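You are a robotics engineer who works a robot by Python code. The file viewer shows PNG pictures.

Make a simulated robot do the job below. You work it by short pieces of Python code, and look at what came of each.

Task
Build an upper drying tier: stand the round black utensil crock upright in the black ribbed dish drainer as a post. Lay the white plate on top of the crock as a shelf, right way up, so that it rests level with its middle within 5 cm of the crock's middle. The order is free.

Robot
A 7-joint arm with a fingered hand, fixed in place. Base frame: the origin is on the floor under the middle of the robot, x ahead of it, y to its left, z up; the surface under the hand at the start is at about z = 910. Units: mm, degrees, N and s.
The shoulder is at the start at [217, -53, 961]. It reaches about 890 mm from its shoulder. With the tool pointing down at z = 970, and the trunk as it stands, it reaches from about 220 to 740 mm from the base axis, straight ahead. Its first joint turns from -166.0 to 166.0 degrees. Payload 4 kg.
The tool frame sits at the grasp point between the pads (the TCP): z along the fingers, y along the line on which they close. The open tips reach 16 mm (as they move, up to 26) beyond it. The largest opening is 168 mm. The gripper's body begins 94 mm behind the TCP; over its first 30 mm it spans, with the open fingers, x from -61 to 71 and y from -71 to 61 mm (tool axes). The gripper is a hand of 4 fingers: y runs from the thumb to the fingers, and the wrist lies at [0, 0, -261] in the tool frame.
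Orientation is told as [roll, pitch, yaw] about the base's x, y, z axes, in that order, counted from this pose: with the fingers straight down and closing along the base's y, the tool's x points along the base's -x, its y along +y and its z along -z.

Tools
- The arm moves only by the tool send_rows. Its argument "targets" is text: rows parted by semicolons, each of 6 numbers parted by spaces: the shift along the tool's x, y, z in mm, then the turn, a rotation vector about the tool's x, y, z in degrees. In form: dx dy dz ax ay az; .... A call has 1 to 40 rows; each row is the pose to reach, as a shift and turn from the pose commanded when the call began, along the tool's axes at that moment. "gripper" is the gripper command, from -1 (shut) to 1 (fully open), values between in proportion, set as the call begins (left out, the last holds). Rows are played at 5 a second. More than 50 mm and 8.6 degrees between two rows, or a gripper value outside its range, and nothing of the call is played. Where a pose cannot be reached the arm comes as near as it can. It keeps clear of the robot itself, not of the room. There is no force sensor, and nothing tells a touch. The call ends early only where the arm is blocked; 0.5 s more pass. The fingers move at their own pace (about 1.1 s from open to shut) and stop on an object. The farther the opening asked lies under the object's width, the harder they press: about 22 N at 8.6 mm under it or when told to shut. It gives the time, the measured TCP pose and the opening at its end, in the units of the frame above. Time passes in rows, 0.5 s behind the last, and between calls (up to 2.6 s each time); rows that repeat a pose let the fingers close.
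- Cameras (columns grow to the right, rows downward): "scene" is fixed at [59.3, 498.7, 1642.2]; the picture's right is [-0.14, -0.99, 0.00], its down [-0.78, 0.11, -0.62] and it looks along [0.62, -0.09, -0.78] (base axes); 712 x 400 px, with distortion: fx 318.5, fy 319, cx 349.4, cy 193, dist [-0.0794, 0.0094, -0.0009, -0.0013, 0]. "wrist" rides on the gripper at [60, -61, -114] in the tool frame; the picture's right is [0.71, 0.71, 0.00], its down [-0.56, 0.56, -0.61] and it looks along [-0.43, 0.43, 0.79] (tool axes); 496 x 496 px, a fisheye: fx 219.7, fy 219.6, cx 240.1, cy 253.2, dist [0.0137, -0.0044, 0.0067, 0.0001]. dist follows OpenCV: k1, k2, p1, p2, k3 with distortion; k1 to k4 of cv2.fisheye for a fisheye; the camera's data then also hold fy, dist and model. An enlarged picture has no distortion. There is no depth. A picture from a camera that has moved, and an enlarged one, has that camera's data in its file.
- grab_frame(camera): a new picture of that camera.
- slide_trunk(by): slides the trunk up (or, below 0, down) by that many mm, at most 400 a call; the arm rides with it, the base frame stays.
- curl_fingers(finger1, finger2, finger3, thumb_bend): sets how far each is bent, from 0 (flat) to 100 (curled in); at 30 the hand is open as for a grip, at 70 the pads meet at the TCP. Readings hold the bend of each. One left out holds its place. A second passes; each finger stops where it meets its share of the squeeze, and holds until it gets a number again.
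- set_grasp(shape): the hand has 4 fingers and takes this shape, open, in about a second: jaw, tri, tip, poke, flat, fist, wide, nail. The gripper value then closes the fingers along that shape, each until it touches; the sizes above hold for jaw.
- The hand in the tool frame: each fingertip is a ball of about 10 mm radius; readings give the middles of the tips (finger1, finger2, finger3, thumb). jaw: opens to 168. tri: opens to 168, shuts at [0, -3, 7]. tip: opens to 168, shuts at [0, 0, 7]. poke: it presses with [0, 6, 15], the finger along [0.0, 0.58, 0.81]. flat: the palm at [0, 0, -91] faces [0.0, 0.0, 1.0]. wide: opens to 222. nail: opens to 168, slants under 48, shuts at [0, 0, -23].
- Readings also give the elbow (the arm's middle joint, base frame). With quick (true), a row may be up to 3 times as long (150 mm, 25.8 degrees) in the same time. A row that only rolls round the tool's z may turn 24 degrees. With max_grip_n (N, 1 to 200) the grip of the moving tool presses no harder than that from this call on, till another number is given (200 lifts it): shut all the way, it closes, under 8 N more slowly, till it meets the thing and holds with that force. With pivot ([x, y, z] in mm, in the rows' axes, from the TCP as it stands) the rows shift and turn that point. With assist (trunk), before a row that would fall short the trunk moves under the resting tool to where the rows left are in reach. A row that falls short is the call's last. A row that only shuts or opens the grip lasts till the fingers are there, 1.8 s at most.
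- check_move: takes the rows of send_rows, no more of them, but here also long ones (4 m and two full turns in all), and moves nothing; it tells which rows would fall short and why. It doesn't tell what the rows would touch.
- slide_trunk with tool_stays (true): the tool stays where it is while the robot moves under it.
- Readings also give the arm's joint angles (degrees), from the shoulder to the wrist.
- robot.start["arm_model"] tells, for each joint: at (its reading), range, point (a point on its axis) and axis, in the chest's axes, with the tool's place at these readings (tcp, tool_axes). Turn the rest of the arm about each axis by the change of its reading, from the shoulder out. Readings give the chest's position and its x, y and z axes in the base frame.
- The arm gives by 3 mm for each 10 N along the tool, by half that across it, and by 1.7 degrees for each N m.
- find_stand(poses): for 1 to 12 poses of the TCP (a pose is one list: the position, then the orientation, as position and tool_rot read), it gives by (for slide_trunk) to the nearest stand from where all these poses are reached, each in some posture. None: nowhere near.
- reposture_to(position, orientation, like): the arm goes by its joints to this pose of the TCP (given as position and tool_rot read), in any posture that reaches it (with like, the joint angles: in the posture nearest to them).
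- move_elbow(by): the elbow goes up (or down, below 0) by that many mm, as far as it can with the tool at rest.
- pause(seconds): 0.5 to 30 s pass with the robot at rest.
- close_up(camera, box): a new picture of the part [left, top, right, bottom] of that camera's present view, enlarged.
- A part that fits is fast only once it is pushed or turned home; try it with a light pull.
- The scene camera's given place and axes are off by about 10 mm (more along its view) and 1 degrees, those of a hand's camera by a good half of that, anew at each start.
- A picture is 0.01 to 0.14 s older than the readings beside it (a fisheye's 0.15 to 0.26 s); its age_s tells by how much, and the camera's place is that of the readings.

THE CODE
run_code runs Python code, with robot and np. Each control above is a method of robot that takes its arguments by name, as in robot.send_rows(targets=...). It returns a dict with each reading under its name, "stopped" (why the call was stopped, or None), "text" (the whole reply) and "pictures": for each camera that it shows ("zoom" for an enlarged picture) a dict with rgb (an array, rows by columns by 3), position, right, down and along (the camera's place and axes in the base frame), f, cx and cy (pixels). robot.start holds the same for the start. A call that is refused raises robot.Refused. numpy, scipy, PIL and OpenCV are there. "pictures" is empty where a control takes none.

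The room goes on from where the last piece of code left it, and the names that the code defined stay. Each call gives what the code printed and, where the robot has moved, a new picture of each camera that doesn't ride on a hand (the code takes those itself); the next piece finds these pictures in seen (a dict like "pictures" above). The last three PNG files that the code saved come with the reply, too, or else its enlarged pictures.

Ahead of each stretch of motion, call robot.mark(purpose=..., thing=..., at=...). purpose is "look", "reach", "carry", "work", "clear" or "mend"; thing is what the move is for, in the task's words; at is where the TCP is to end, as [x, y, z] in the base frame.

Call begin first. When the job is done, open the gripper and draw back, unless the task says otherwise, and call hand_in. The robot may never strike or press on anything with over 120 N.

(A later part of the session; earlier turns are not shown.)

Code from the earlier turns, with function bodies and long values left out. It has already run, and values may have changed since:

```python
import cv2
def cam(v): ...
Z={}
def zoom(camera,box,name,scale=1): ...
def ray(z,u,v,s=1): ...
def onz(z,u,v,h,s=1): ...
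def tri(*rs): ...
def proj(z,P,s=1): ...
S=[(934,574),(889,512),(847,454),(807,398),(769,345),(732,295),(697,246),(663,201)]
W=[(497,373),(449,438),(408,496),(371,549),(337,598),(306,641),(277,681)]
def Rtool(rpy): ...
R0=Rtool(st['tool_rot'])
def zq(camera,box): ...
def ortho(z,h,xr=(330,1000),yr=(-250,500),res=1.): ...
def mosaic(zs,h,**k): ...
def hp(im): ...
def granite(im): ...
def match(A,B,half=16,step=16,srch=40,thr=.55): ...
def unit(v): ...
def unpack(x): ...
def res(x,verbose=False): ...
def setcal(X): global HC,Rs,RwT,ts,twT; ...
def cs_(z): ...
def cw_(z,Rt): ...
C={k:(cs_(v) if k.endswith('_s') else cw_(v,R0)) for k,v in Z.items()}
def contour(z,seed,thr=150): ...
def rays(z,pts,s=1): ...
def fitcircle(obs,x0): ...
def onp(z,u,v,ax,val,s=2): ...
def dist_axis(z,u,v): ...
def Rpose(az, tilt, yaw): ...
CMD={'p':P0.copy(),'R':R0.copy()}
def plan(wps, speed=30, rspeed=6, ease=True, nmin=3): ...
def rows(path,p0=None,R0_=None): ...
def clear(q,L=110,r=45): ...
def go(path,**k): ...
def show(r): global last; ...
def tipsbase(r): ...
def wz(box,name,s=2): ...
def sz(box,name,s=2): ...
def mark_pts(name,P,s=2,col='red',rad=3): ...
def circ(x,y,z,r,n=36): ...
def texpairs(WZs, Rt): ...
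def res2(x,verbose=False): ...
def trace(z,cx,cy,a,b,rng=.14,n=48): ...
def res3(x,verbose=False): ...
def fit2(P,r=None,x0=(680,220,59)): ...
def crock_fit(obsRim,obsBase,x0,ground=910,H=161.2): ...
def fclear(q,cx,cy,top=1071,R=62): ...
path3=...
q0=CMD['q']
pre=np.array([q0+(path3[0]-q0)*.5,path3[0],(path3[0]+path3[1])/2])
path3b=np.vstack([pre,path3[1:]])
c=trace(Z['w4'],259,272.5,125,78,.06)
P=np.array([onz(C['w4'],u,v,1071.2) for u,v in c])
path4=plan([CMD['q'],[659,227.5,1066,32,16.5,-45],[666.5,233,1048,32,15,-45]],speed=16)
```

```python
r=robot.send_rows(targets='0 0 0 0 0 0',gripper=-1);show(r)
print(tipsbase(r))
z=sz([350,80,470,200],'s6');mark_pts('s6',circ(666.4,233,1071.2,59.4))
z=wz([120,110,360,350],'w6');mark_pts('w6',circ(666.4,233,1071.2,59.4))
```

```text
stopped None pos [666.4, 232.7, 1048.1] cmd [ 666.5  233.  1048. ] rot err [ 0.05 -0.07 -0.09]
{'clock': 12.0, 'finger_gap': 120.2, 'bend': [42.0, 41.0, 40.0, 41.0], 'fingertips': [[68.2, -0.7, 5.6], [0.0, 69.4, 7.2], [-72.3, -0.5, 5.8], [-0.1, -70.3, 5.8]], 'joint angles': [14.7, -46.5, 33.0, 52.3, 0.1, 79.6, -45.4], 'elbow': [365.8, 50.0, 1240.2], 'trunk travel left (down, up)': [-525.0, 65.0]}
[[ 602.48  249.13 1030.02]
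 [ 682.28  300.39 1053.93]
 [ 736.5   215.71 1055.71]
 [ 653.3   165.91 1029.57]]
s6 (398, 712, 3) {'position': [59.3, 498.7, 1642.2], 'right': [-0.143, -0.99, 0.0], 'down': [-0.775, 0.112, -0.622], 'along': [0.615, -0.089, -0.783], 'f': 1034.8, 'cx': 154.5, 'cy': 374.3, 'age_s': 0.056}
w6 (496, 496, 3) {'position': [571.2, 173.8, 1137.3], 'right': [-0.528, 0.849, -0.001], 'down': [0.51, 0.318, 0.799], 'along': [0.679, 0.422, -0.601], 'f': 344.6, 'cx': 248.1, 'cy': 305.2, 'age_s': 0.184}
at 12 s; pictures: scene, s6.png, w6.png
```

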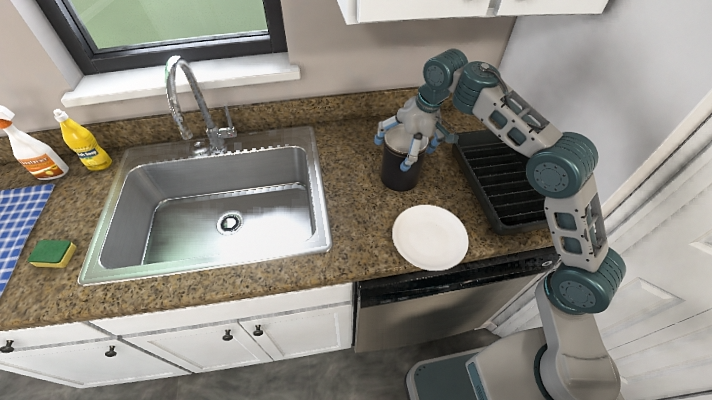

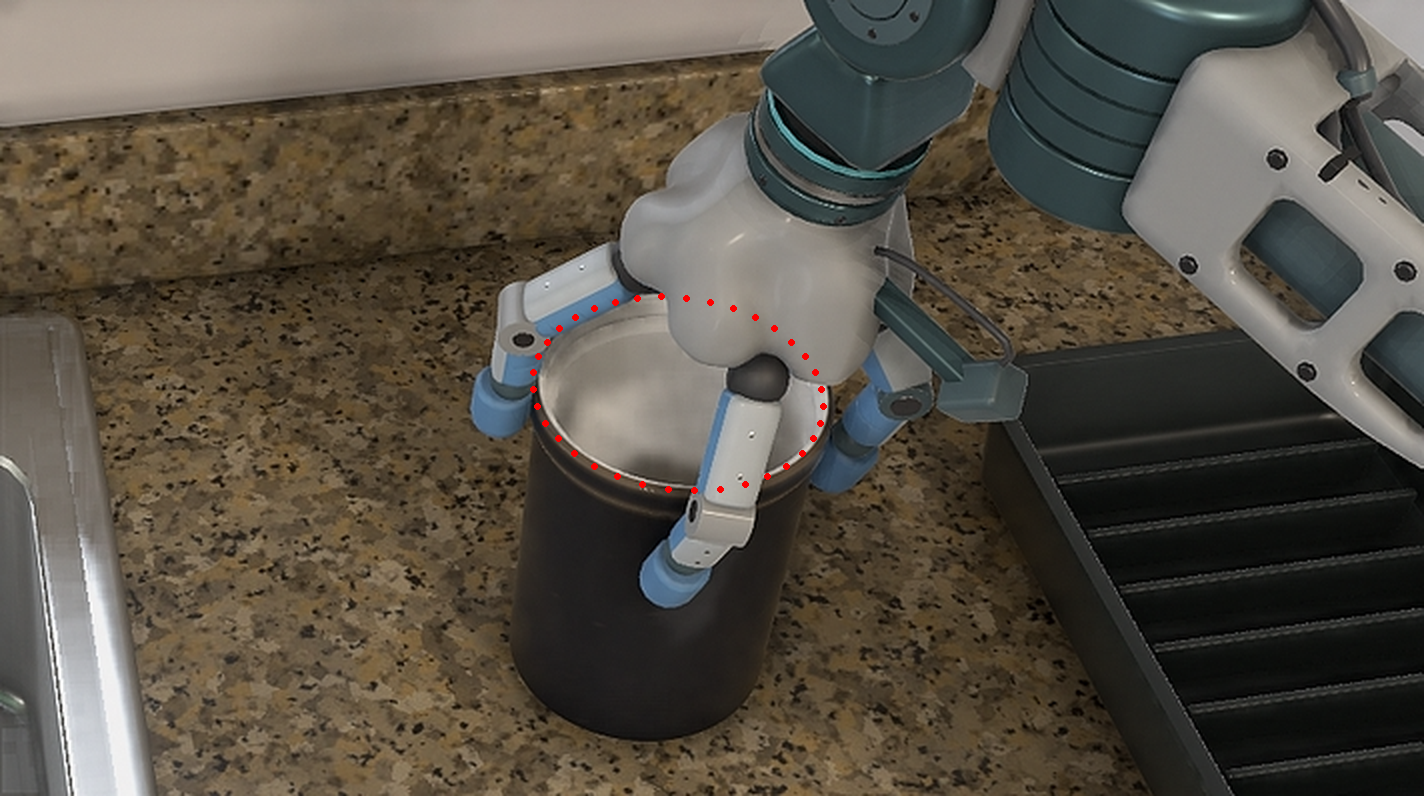

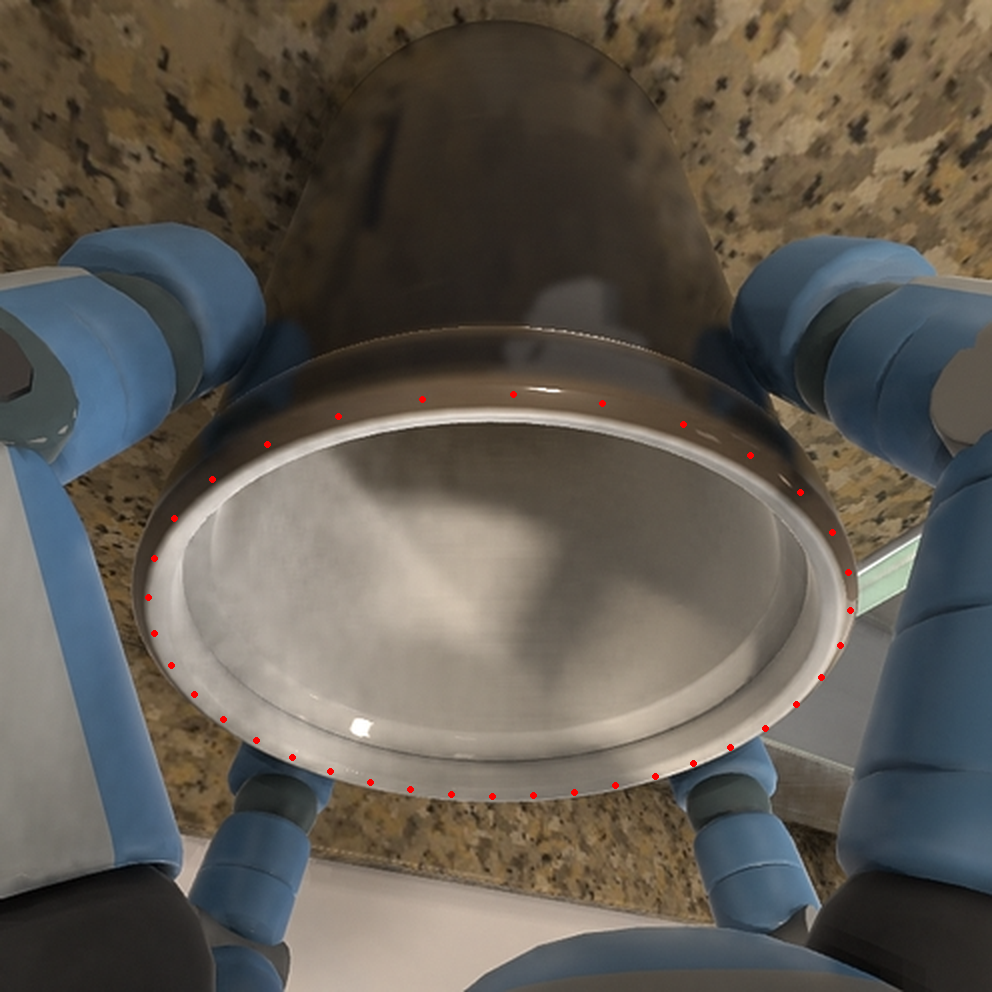

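```python
for k in('dr_s',): C[k]=cs_(Z[k])
C['dr_w']=cw_(Z['dr_w'],R0)
RIB=np.array([tri(ray(C['dr_s'],*s,2),ray(C['dr_w'],*w,2))[0] for s,w in zip(S,W)]);print(RIB)
print([onz(C['dr_w'],u,v,RIB[:,2].mean(),2) for u,v in[(722,617),(676,660),(633,698),(593,733),(556,766),(521,797)]])
path5=plan([CMD['q'],[661,228,1062,31.7,15,-45],[636,203,1090,30,15,-45]],speed=14)
print([clear(q,62,35) for q in path5])
robot.mark(purpose='carry',thing='round black utensil crock',at=[562,-68,1080])
r=go(path5)
z=wz([120,110,360,350],'w7')
z=sz([370,50,520,200],'s7')
```

```text
[[ 451.55 -157.46  940.55]
 [ 489.29 -158.24  939.73]
 [ 525.91 -158.25  939.82]
 [ 562.52 -158.    940.5 ]
 [ 599.21 -157.7   941.24]
 [ 636.13 -157.95  940.7 ]
 [ 673.32 -158.22  940.79]]
[array([452.26,   5.96, 940.48]), array([488.99,   6.84, 940.48]), array([525.41,   6.63, 940.48]), array([561.98,   6.25, 940.48]), array([598.94,   6.2 , 940.48]), array([636.57,   6.03, 940.48])]
[(31, 81), (24, 72), (18, 64), (16, 57), (18, 55), (20, 54)]
stopped None pos [635.0, 203.3, 1091.3] cmd [ 636.  203. 1090.] rot err [-0.18  0.2  -0.15]
{'clock': 14.4, 'finger_gap': 116.1, 'bend': [44.0, 43.0, 42.0, 42.0], 'fingertips': [[64.9, -0.5, 6.5], [0.4, 65.6, 6.9], [-69.2, 0.5, 6.6], [-0.1, -68.0, 6.0]], 'joint angles': [15.8, -47.3, 23.9, 57.7, 3.6, 83.6, -47.1], 'elbow': [334.9, 27.9, 1266.4], 'trunk travel left (down, up)': [-525.0, 65.0]}
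w7 (496, 496, 3) {'position': [539.5, 146.2, 1180.8], 'right': [-0.5, 0.866, -0.0], 'down': [0.524, 0.303, 0.796], 'along': [0.69, 0.397, -0.606], 'f': 344.6, 'cx': 248.1, 'cy': 305.2, 'age_s': 0.181}
s7 (398, 712, 3) {'position': [59.3, 498.7, 1642.2], 'right': [-0.143, -0.99, 0.0], 'down': [-0.775, 0.112, -0.622], 'along': [0.615, -0.089, -0.783], 'f': 812.9, 'cx': 102.5, 'cy': 379.1, 'age_s': 0.053}
at 14 s; pictures: scene, w7.png, s7.png
```

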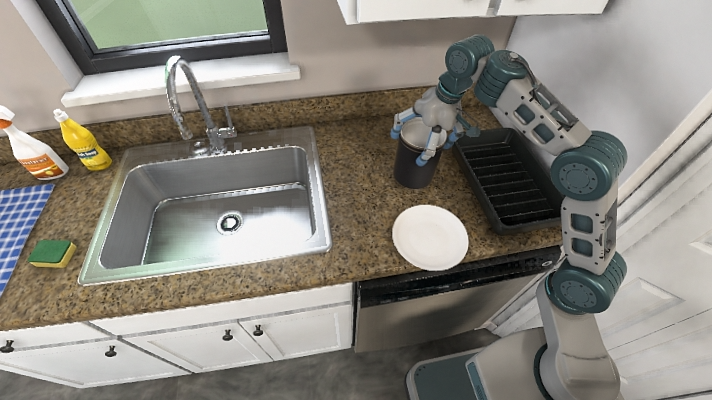

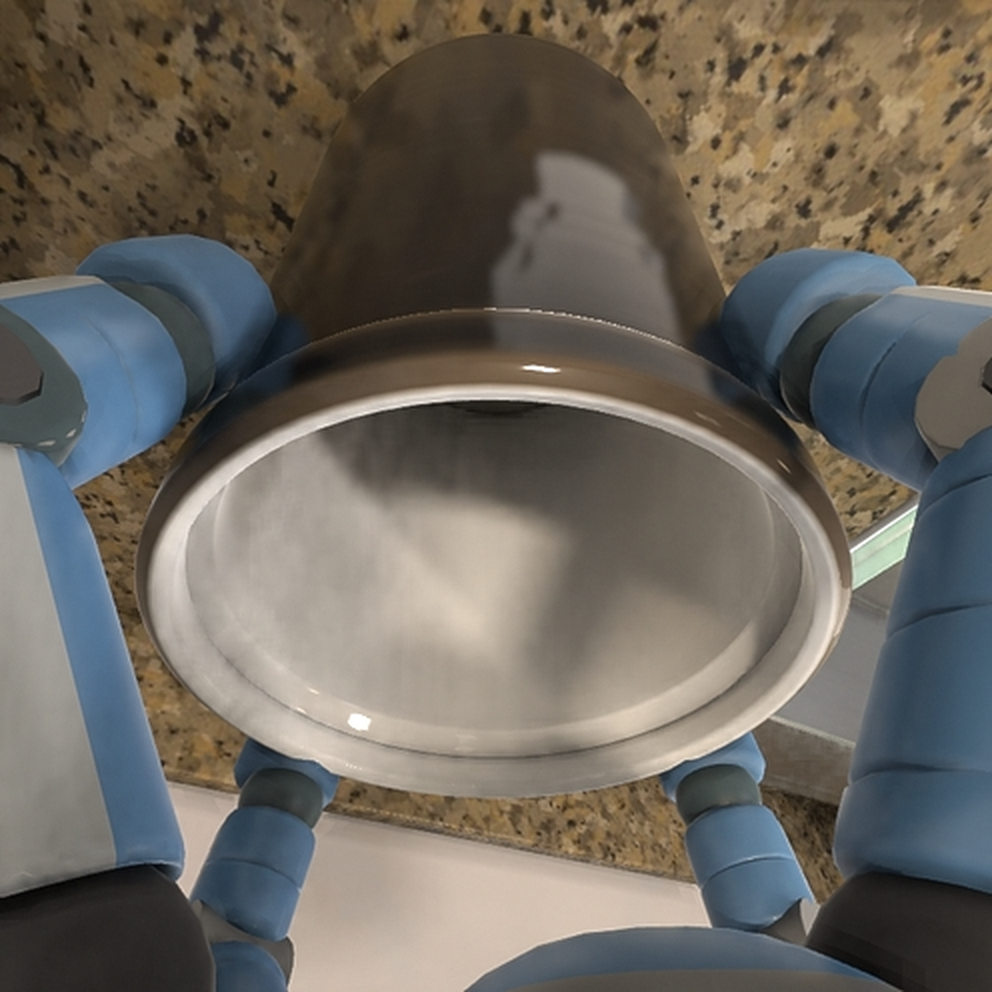

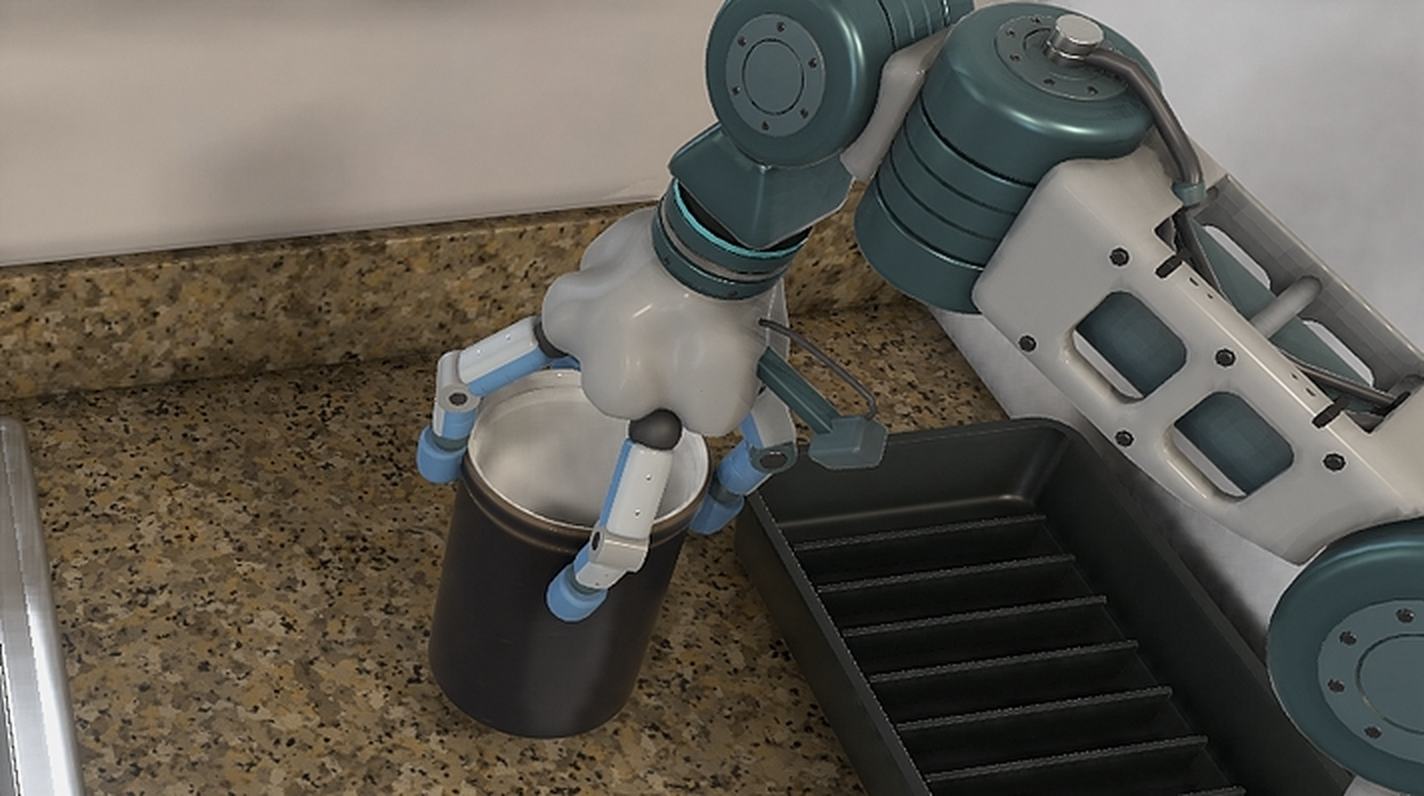

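```python
path6=plan([CMD['q'],[600,150,1122,26.5,15,-45],[572,60,1136,16.5,15,-45],[563,-42,1128,1,15,-45],[562,-70,1102,-3,15,-45]],speed=27)
print([clear(q,62,35) for q in path6]);print(robot.check_move(targets=rows(path6))['text'])
r=go(path6)
z=wz([120,110,360,350],'w8')
z=sz([440,90,580,240],'s8')
```

```text
[(23, 53), (28, 53), (36, 47), (47, 41), (58, 41), (69, 47), (81, 58), (92, 73), (101, 85), (109, 94), (116, 99), (121, 102), (126, 106), (128, 112), (127, 119), (127, 124)]
every row is in reach
fingertips at the last pose, as now bent (base frame): [[522.0, -22.0, 1085.0], [611.0, -26.0, 1109.0], [608.0, -121.0, 1109.0], [515.0, -116.0, 1084.0]]
stopped None pos [561.1, -69.9, 1103.0] cmd [ 562.  -70. 1102.] rot err [-0.21 -0.15  0.19]
{'clock': 18.2, 'finger_gap': 115.6, 'bend': [44.0, 43.0, 42.0, 42.0], 'fingertips': [[64.9, -0.5, 6.5], [0.4, 65.6, 6.9], [-69.2, 0.5, 6.6], [-0.1, -68.0, 6.0]], 'joint angles': [30.8, -38.1, -6.0, 93.1, 13.7, 77.7, -48.6], 'elbow': [210.2, -83.1, 1302.2], 'trunk travel left (down, up)': [-525.0, 65.0]}
w8 (496, 496, 3) {'position': [448.7, -65.4, 1192.6], 'right': [0.05, 0.999, -0.004], 'down': [0.601, -0.027, 0.799], 'along': [0.798, -0.042, -0.601], 'f': 344.6, 'cx': 248.1, 'cy': 305.2, 'age_s': 0.177}
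s8 (398, 712, 3) {'position': [59.3, 498.7, 1642.2], 'right': [-0.143, -0.99, 0.0], 'down': [-0.775, 0.112, -0.622], 'along': [0.615, -0.089, -0.783], 'f': 803.2, 'cx': -66.5, 'cy': 273.0, 'age_s': 0.049}
at 18 s; pictures: scene, w8.png, s8.png
```

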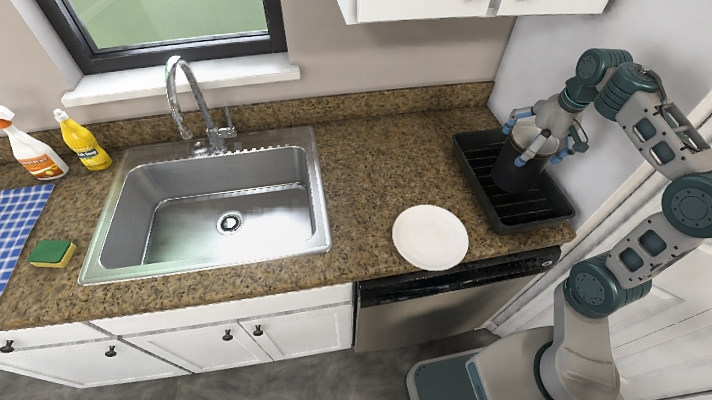

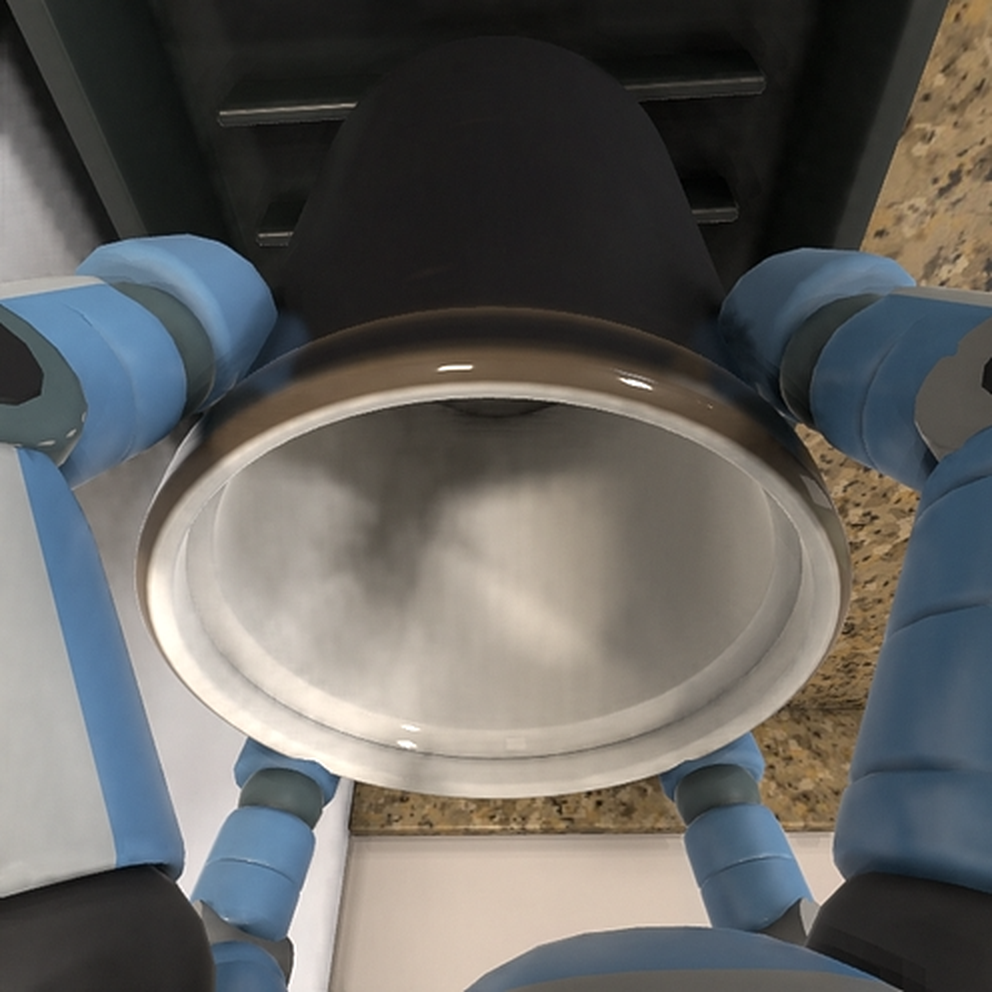

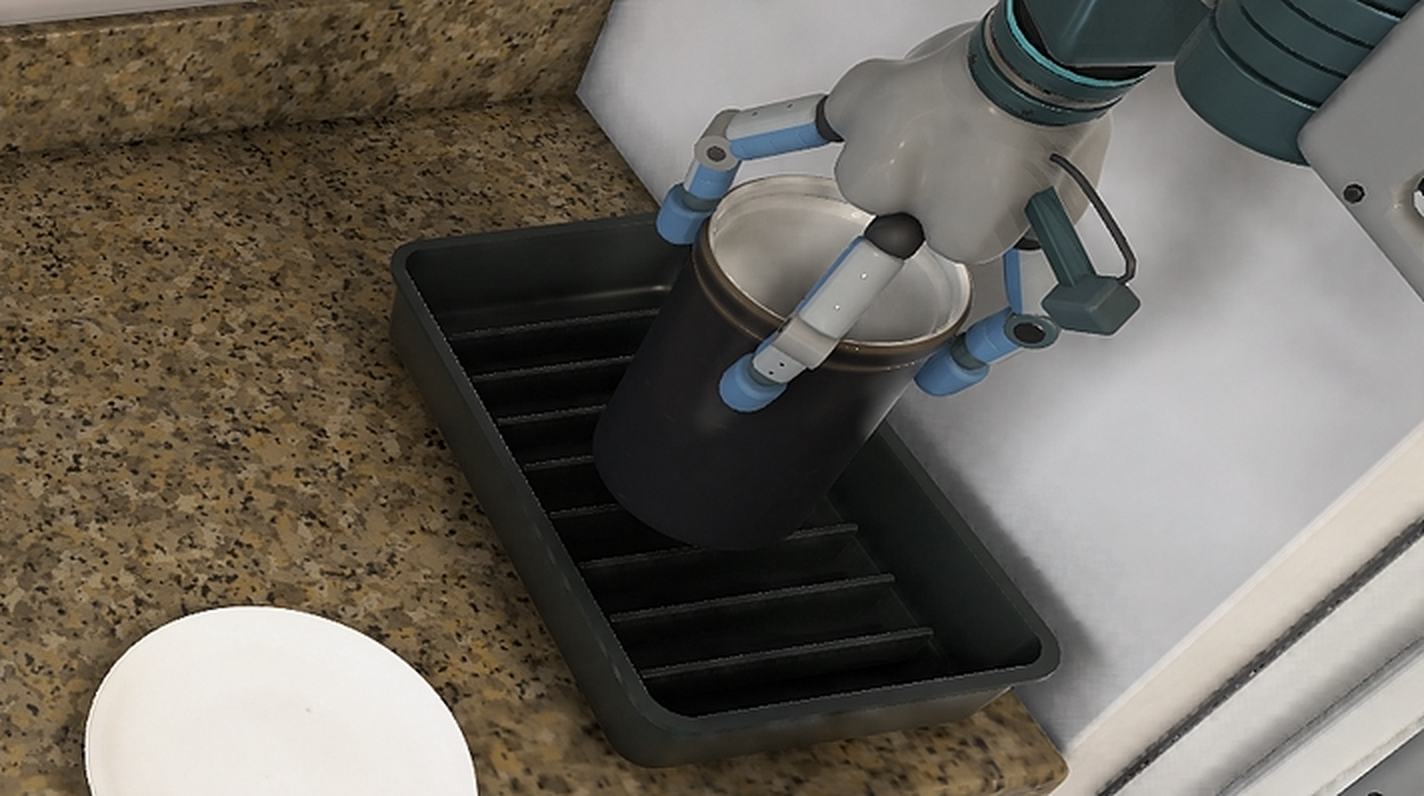

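```python
def trace2(z,pts,sign=-1,rng=4,n=48):
    from scipy.ndimage import map_coordinates
    e=cv2.fitEllipse(((np.array(pts,np.float32)+.5)/2-.5));(cx,cy),(A,B),ang=e
    g=cv2.GaussianBlur(z['rgb'][...,2].astype(np.float32),(0,0),.7);out=[];ang=np.radians(ang)
    Rm=np.array([[np.cos(ang),-np.sin(ang)],[np.sin(ang),np.cos(ang)]])
    for t in np.arange(n)*2*np.pi/n:
        p=Rm@[A/2*np.cos(t),B/2*np.sin(t)]+[cx,cy];nn=unit(Rm@[B*np.cos(t),A*np.sin(t)])
        s=np.linspace(-rng,rng,81);q=p+s[:,None]*nn
        v=map_coordinates(g,[q[:,1],q[:,0]],order=1);k=np.argmax(sign*np.gradient(cv2.GaussianBlur(v[:,None],(0,0),3)[:,0]))
        out.append(q[k]*2+.5)
    return np.array(out)
r6=trace2(C['w6'],[(500,408),(300,440),(148,590),(250,740),(500,801),(750,738),(847,600),(700,440)])
r8=trace2(C['w8'],[(500,382),(300,425),(147,580),(250,738),(500,797),(750,735),(839,585),(700,425)])
print('on counter');b6,n6=crock_fit([(C['w6'],r6[::2])],[(C['w6'],[(400,48),(450,26),(497,20),(550,27),(600,50)])],[666,233,0,0,910],ground=None)
print('in hand');b8,n8=crock_fit([(C['w8'],r8[::2])],[(C['w8'],[(400,68),(450,43),(497,36),(550,43),(600,68)])],[566,-70,0,0,965],ground=None)
print('both');b8b,n8b=crock_fit([(C['w8'],r8[::4]),(C['s8'],[(708,235),(730,190),(790,176),(968,285),(940,335),(870,344),(750,298)])],[(C['w8'],[(400,68),(450,43),(497,36),(550,43),(600,68)]),(C['s8'],[(600,475),(640,520),(700,546),(750,548)])],[566,-70,0,0,965],ground=None)
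print('ribs',tri(ray(C['w8'],219,120,2),ray(C['s8'],932,631,2)),tri(ray(C['w8'],258,238,2),ray(C['s8'],893,577,2)))
print([onz(C['w8'],u,v,940.5,2) for u,v in[(219,120),(764,82),(258,238),(738,212)]])
```

```text
on counter
base [666.94 231.9  911.13] top [ 667.54  232.93 1072.32] tilt 0.4230699543196075 dir 59.997837687134115 res 0.2639378191201942
in hand
base [564.74 -72.63 963.89] top [ 560.95  -72.28 1125.05] tilt 1.3494887653129717 dir 174.71600067896304 res 0.1482190512051531
both
base [564.78 -71.7  963.29] top [ 560.7   -71.55 1124.44] tilt 1.4506537458299371 dir 177.86346395043003 res 0.7054292848801822
ribs (array([ 510.7 , -188.83,  894.85]), [34.2, 34.2]) (array([ 534.97, -169.43,  927.34]), [34.3, 34.3])
[array([ 528.92, -158.63,  940.5 ]), array([528.41,   9.47, 940.5 ]), array([ 564.88, -158.38,  940.5 ]), array([565.31,   9.82, 940.5 ])]
at 18 s; pictures: none, as the robot has not moved
```

```python
print(tri(ray(C['w8'],222,119,2),ray(C['dr_s'],847,454,2)),tri(ray(C['w8'],260,237,2),ray(C['dr_s'],807,398,2)))
path7=np.array([[562.8,-70,1098,-3,14.5,-45],[563.8,-70,1092,-3,13.8,-45],[564.3,-70,1087,-3,13.5,-45],[564.3,-70,1083.5,-3,13.5,-45],[564.3,-70,1081,-3,13.5,-45],[564.3,-70,1079.5,-3,13.5,-45]])
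r=go(path7)
z=wz([120,110,360,350],'w9')
z=sz([470,100,580,220],'s9')
r9=trace2(C['w9'],[(500,390),(300,430),(147,582),(250,738),(500,798),(750,735),(841,590),(700,430)])
print(r9[::6])
```

```text
(array([ 528.35, -158.97,  938.41]), [1.2, 1.2]) (array([ 563.79, -157.8 ,  940.58]), [0.8, 0.8])
stopped None pos [562.7, -71.3, 1081.1] cmd [ 564.3  -70.  1079.5] rot err [-0.02  0.03  0.1 ]
{'clock': 19.9, 'finger_gap': 115.7, 'bend': [44.0, 43.0, 42.0, 42.0], 'fingertips': [[64.9, -0.5, 6.5], [0.4, 65.6, 6.9], [-69.2, 0.5, 6.6], [-0.1, -68.0, 6.0]], 'joint angles': [32.5, -39.0, -4.0, 95.1, 9.2, 75.4, -44.8], 'elbow': [219.1, -88.0, 1306.8], 'trunk travel left (down, up)': [-525.0, 65.0]}
w9 (496, 496, 3) {'position': [453.6, -65.0, 1172.1], 'right': [0.053, 0.999, -0.001], 'down': [0.622, -0.032, 0.782], 'along': [0.781, -0.042, -0.623], 'f': 344.6, 'cx': 248.1, 'cy': 305.2, 'age_s': 0.191}
s9 (398, 712, 3) {'position': [59.3, 498.7, 1642.2], 'right': [-0.143, -0.99, 0.0], 'down': [-0.775, 0.112, -0.622], 'along': [0.615, -0.089, -0.783], 'f': 1005.0, 'cx': -220.8, 'cy': 307.9, 'age_s': 0.063}
[[496.38 797.85]
 [251.89 737.51]
 [147.58 595.78]
 [246.68 445.83]
 [495.45 384.74]
 [742.57 447.98]
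 [839.47 594.21]
 [740.19 735.72]]
at 20 s; pictures: scene, w9.png, s9.png
```

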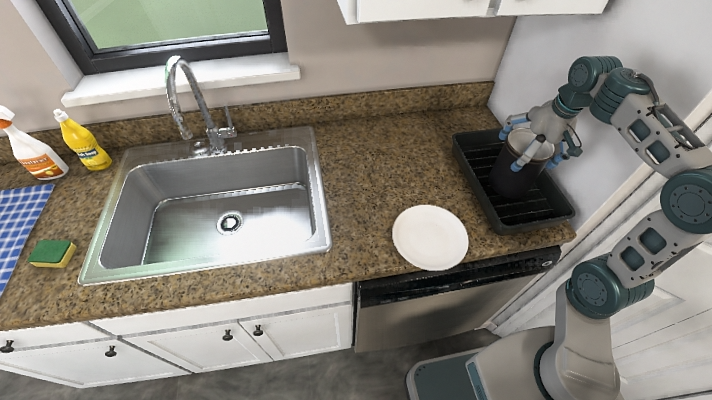

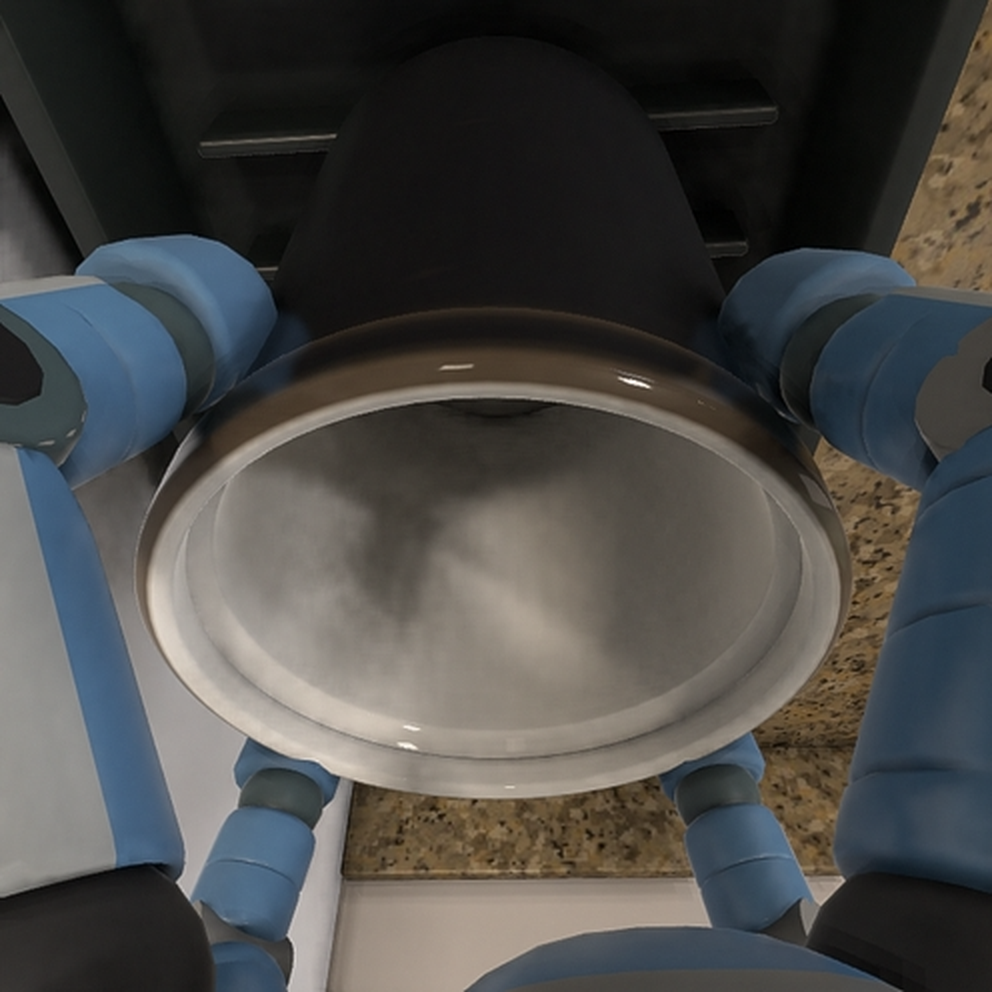

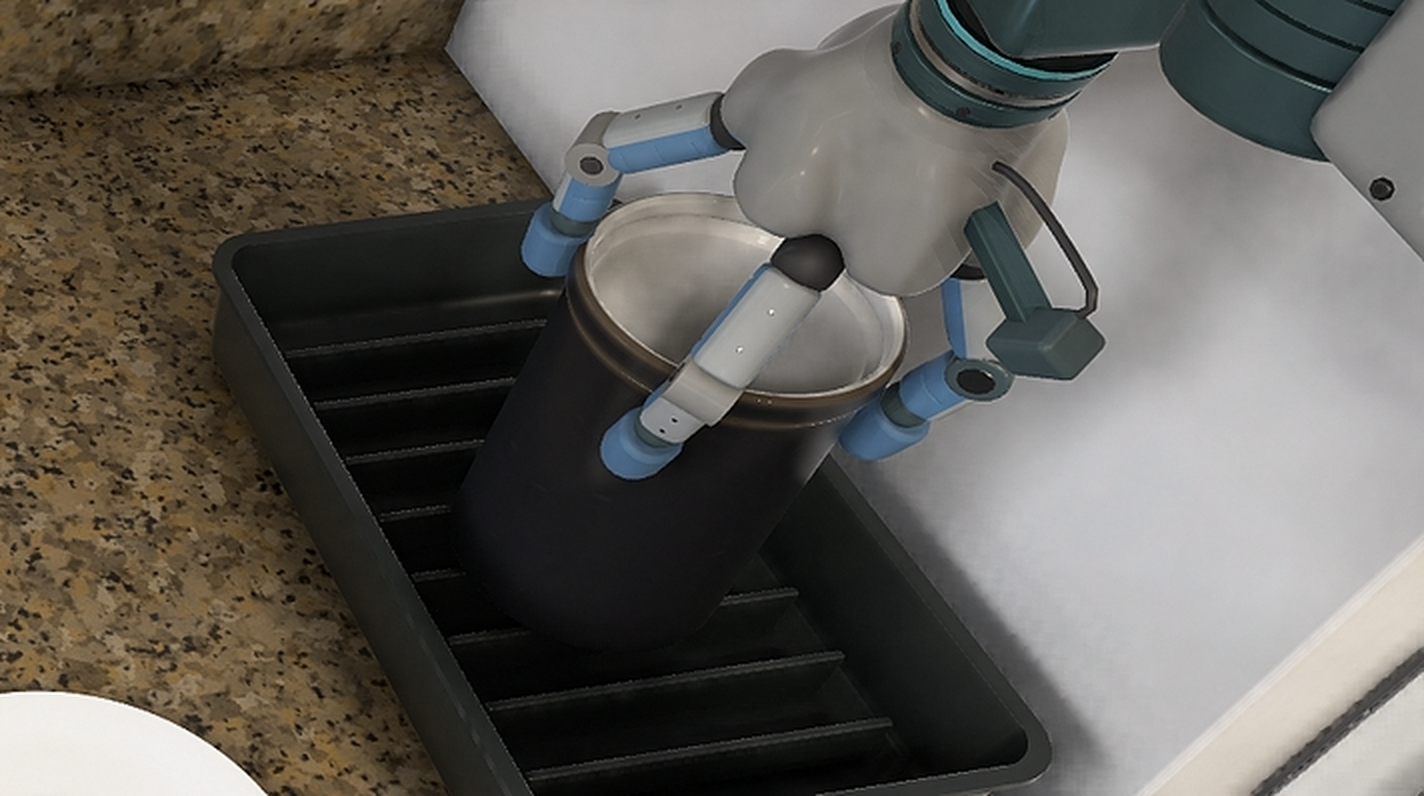

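```python
r=go(np.array([[564.3,-70,1077.5,-3,13.5,-45]]))
if r['position'][2]-1077.5>1.7:
    robot.mark(purpose='clear',thing='round black utensil crock',at=[564,-70,1078])
    r=robot.set_grasp(shape='wide');show(r)
z=wz([120,110,360,350],'w10')
z=sz([440,90,600,240],'s10')
```

```text
stopped None pos [562.4, -71.2, 1080.9] cmd [ 564.3  -70.  1077.5] rot err [ 0.04 -0.05  0.11]
{'clock': 20.7, 'finger_gap': 115.6, 'bend': [44.0, 43.0, 42.0, 42.0], 'fingertips': [[64.9, -0.5, 6.5], [0.4, 65.6, 6.9], [-69.2, 0.5, 6.6], [-0.1, -68.0, 6.0]], 'joint angles': [32.5, -39.0, -4.1, 95.3, 9.1, 75.3, -44.7], 'elbow': [219.1, -88.0, 1306.8], 'trunk travel left (down, up)': [-525.0, 65.0]}
stopped None pos [562.8, -69.5, 1078.5] cmd [ 564.3  -70.  1077.5] rot err [ 0.04 -0.05  0.11]
{'clock': 21.6, 'finger_gap': 215.1, 'bend': [13.0, 10.0, 11.0, 5.0], 'fingertips': [[114.8, 0.2, -6.7], [-0.8, 118.8, -8.7], [-117.4, 0.0, -9.0], [-0.1, -116.7, -8.4]], 'joint angles': [32.7, -39.1, -4.1, 95.7, 8.8, 74.9, -44.4], 'elbow': [216.5, -85.2, 1306.3], 'trunk travel left (down, up)': [-525.0, 65.0]}
w10 (496, 496, 3) {'position': [453.7, -64.4, 1170.0], 'right': [0.049, 0.999, -0.002], 'down': [0.623, -0.029, 0.782], 'along': [0.781, -0.04, -0.623], 'f': 344.6, 'cx': 248.1, 'cy': 305.2, 'age_s': 0.172}
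s10 (398, 712, 3) {'position': [59.3, 498.7, 1642.2], 'right': [-0.143, -0.99, 0.0], 'down': [-0.775, 0.112, -0.622], 'along': [0.615, -0.089, -0.783], 'f': 796.3, 'cx': -92.1, 'cy': 272.8, 'age_s': 0.078}
at 22 s; pictures: scene, w10.png, s10.png
```

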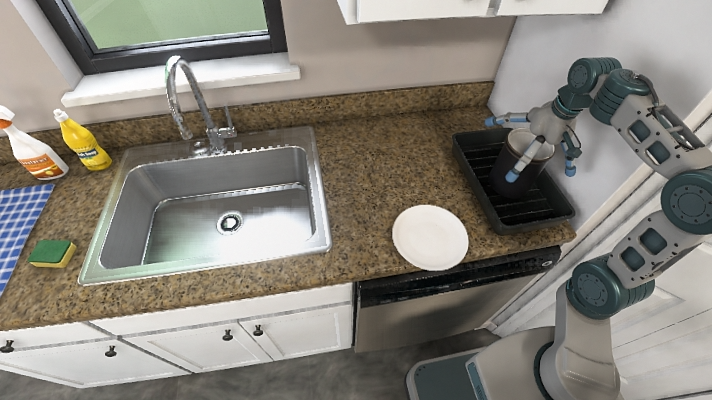

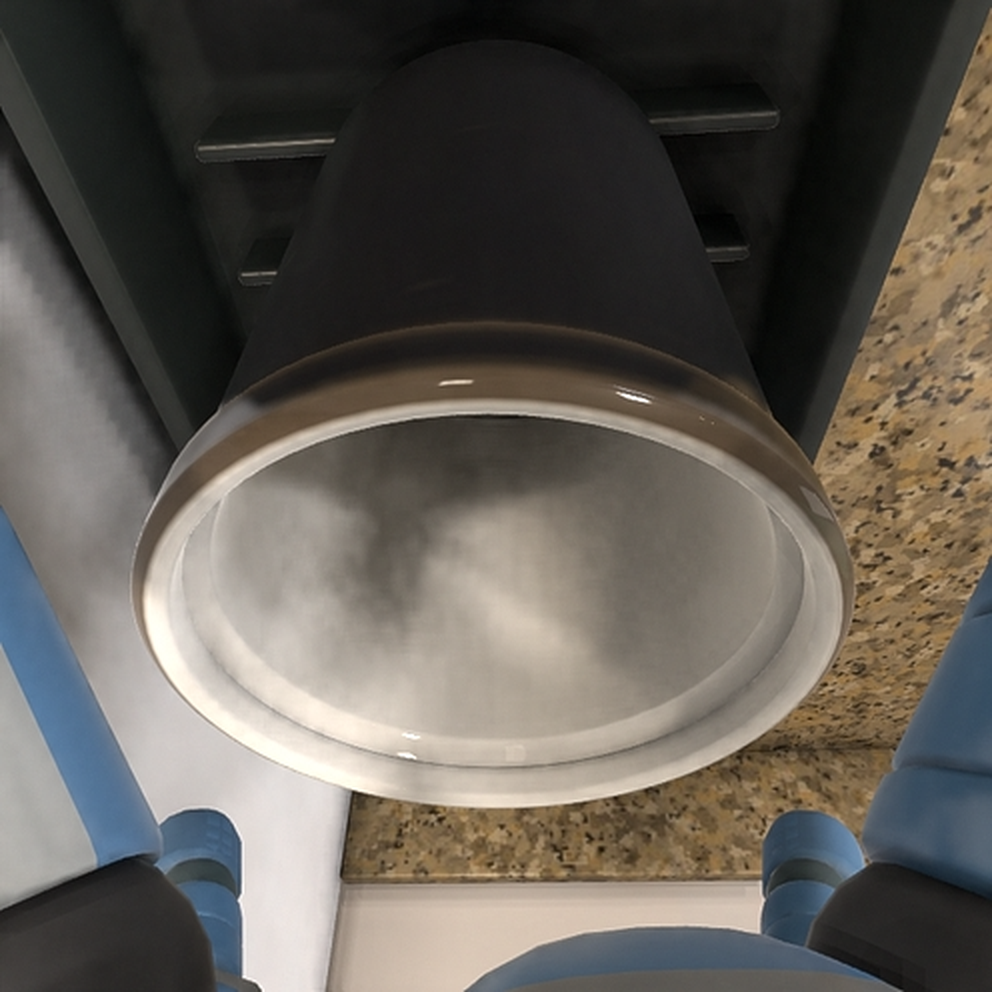

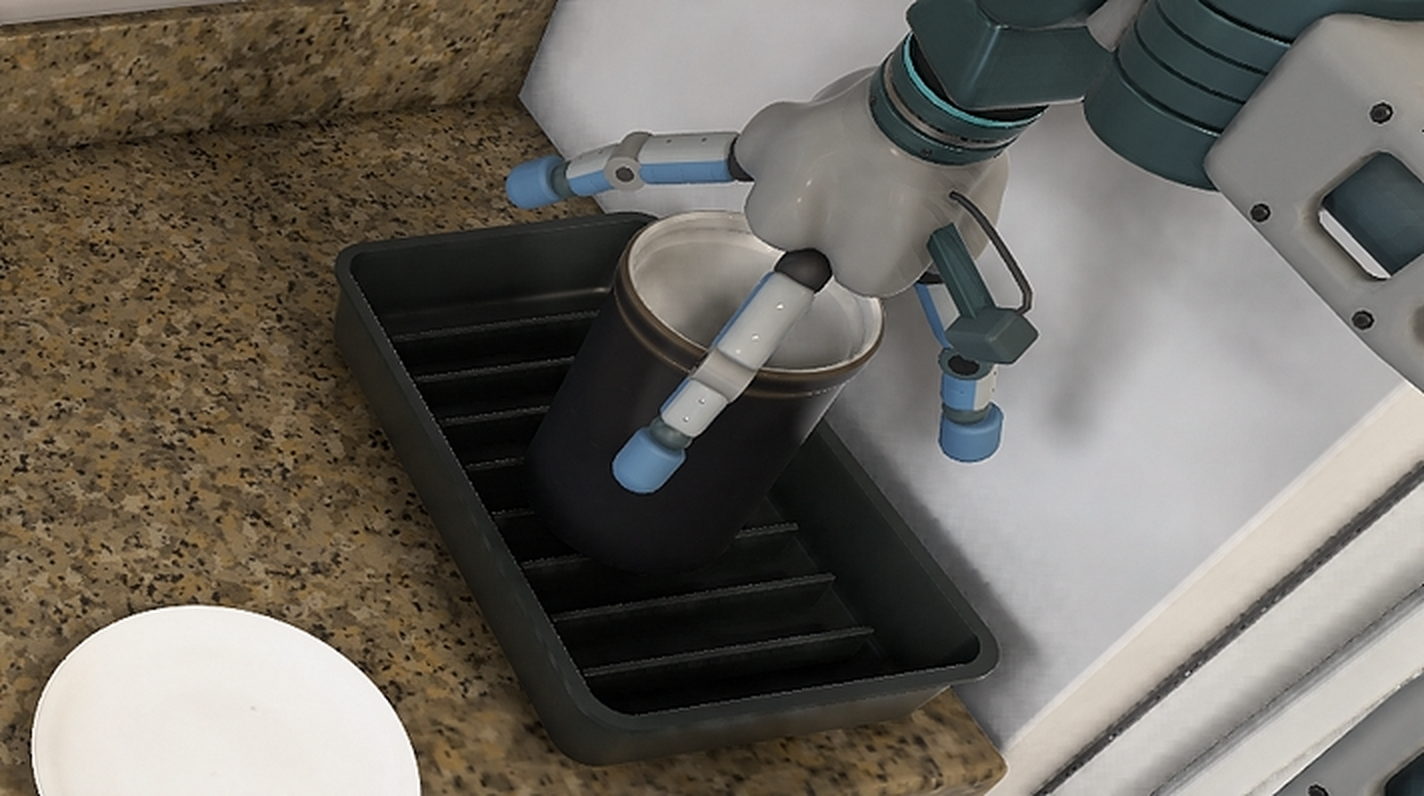

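```python
r10=trace2(C['w10'],[(500,398),(300,440),(143,595),(250,748),(500,807),(750,745),(842,600),(700,440)])
bC,nC=crock_fit([(C['w10'],r10[::2])],[(C['w10'],[(400,72),(450,47),(497,40),(550,47),(600,72)])],[566,-70,0,0,942],ground=None)
z=sz([380,195,480,280],'plate2')
a=contour(z,(350,200),120)[::4]
C['plate_w']=cw_(Z['plate_w'],R0);b=contour(C['plate_w'],(200,250),130)[::4];b=b[b[:,0]<285]
PL,e=fitcircle([(z['position'],rays(z,a)),(C['plate_w']['position'],rays(C['plate_w'],b))],[440,210,930,99]);print('plate',PL,e)
FP=np.array([[44,-92],[66,-74],[88,-56],[99,-42],[108,-28],[117,-17],[121,-12]])
path8=plan([CMD['q'],[556,-67,1108,-2,13.5,-46],[520,15,1118,15,13,-62],[468,140,1062,36,7,-82],[PL[0],PL[1],968,46,0,-91]],speed=36)
for q in path8: print(q,clear(q,62,35),fclear(q,bC[0],bC[1],1103))
print(robot.check_move(targets=rows(path8))['text'])
```

```text
base [563.64 -70.85 940.55] top [ 564.65  -71.13 1101.74] tilt 0.373570481083007 dir -15.622332653570272 res 0.11683828753972136
plate2 (398, 712, 3) {'position': [59.3, 498.7, 1642.2], 'right': [-0.143, -0.99, 0.0], 'down': [-0.775, 0.112, -0.622], 'along': [0.615, -0.089, -0.783], 'f': 1458.7, 'cx': -20.0, 'cy': -9.1, 'age_s': 0.078}
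plate [441.47 211.89 929.32  99.14] 0.2758217518109234
[ 561.64  -69.53 1091.25   -2.84   13.5   -45.16] (122, 124) [34, 40, 39, 33]
[ 556.88  -67.44 1107.02   -2.14   13.5   -45.86] (125, 119) [46, 49, 46, 42]
[ 549.07  -57.89 1112.02    0.16   13.47  -48.06] (134, 121) [59, 55, 41, 45]
[ 537.86  -31.78 1115.8     5.7    13.34  -53.26] (141, 125) [84, 71, 31, 45]
[ 524.8     3.08 1117.83   12.72   13.11  -59.85] (145, 133) [110, 96, 29, 51]
[ 512.01   33.7  1116.23   18.43   12.65  -65.26] (148, 137) [130, 117, 25, 65]
[ 498.71   65.   1106.76   23.92   11.5   -70.52] (148, 134) [149, 133, 12, 85]
[ 485.74   95.95 1091.37   29.1     9.87  -75.49] (148, 130) [169, 149, 5, 109]
[ 474.22  124.21 1073.36   33.6     8.08  -79.76] (148, 135) [190, 167, 33, 131]
[ 464.93  147.97 1055.63   37.19    6.43  -83.09] (151, 147) [210, 186, 58, 152]
[ 457.27  168.03 1035.57   40.13    4.8   -85.78] (155, 162) [228, 204, 80, 171]
[ 451.11  184.52 1014.39   42.47    3.24  -87.91] (163, 171) [245, 221, 98, 186]
[446.48 197.3  994.68  44.2    1.84 -89.44] (171, 183) [259, 235, 111, 198]
[443.31 206.4  978.63  45.35   0.73 -90.45] (179, 195) [269, 246, 121, 206]
[441.47 211.89 968.    46.    -0.   -91.  ] (185, 203) [275, 252, 127, 211]
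every row is in reach
fingertips at the last pose, as now bent (base frame): [[359.0, 294.0, 977.0], [526.0, 298.0, 980.0], [525.0, 128.0, 979.0], [357.0, 128.0, 979.0]]
at 22 s; pictures: scene, plate2.png
```

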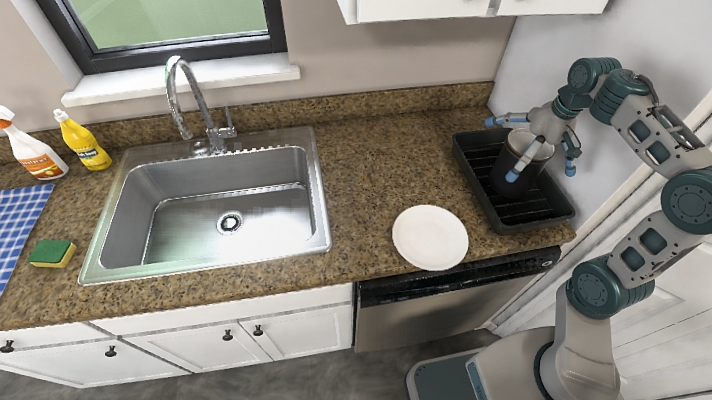

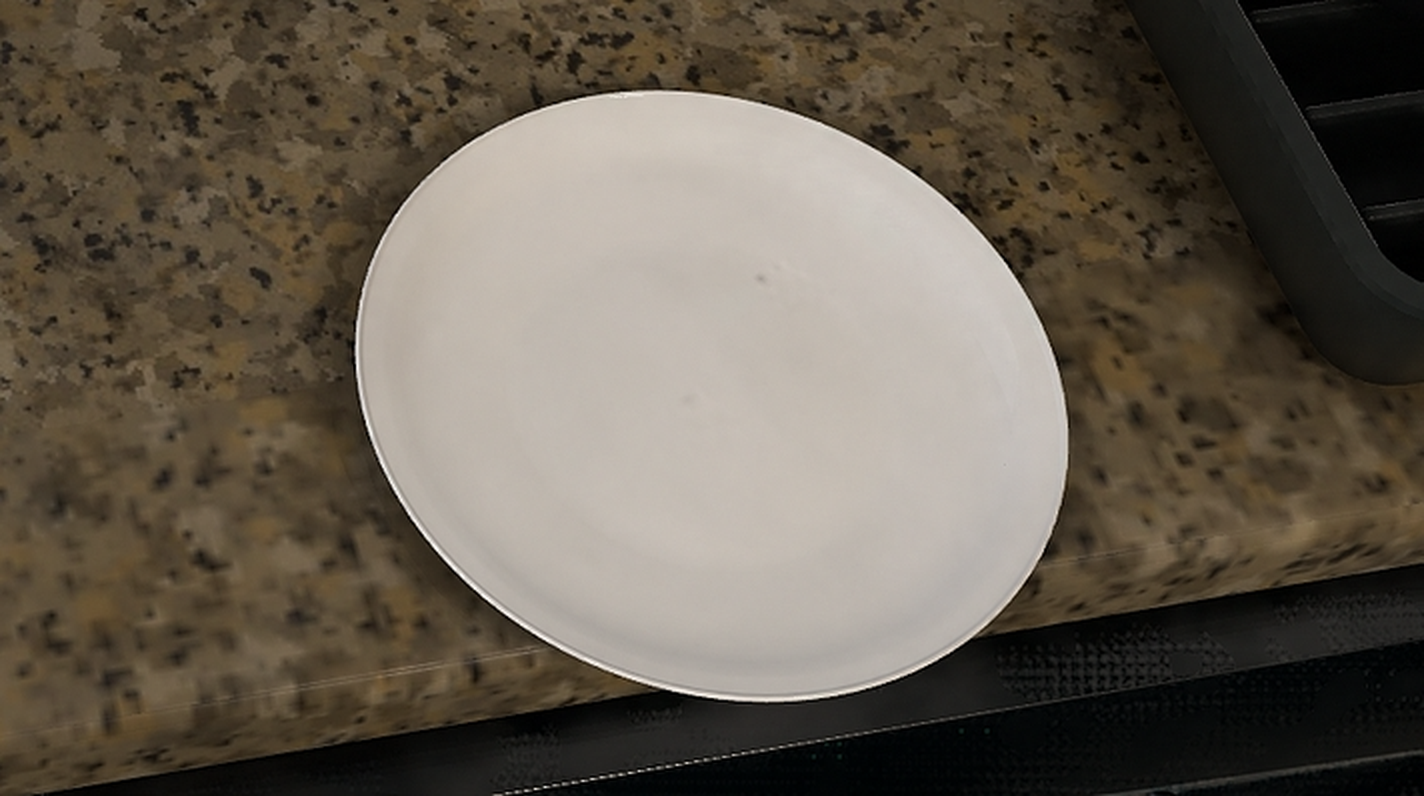

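```python
path8=plan([CMD['q'],[556,-67,1108,-2,13.5,-46],[520,15,1122,15,13.5,-62],[478,118,1108,33,12,-79],[450,190,1030,43,4,-88],[PL[0],PL[1],955,46,0,-91]],speed=36)
mn=min(min(fclear(q,bC[0],bC[1],1103)) for q in path8);print(mn,len(path8))
assert mn>18
robot.mark(purpose='reach',thing='white plate',at=[441.5,212,916])
r=go(path8)
z=sz([370,160,500,290],'s11');mark_pts('s11',circ(*PL));mark_pts('s11',tipsbase(r),col='lime')
z=wz([70,60,420,400],'w11');mark_pts('w11',circ(*PL))
```

```text
22 16
stopped None pos [441.0, 210.7, 956.4] cmd [441.47 211.89 955.  ] rot err [-0.   0.   0.1]
{'clock': 25.4, 'finger_gap': 220.1, 'bend': [8.0, 7.0, 7.0, 4.0], 'fingertips': [[121.3, 0.1, -11.3], [-0.3, 122.9, -11.5], [-121.8, 0.4, -12.1], [-0.6, -119.9, -11.6]], 'joint angles': [18.9, -68.6, 7.2, 105.9, -0.2, 66.9, 4.8], 'elbow': [262.1, -0.3, 1297.3], 'trunk travel left (down, up)': [-525.0, 65.0]}
s11 (398, 712, 3) {'position': [59.3, 498.7, 1642.2], 'right': [-0.143, -0.99, 0.0], 'down': [-0.775, 0.112, -0.622], 'along': [0.615, -0.089, -0.783], 'f': 951.0, 'cx': 93.7, 'cy': 100.0, 'age_s': 0.09}
w11 (496, 496, 3) {'position': [355.5, 211.1, 1071.0], 'right': [-0.001, 1.0, 0.0], 'down': [0.788, 0.0, 0.615], 'along': [0.615, 0.001, -0.788], 'f': 115.7, 'cx': 247.8, 'cy': 247.8, 'age_s': 0.185}
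at 25 s; pictures: scene, s11.png, w11.png
```

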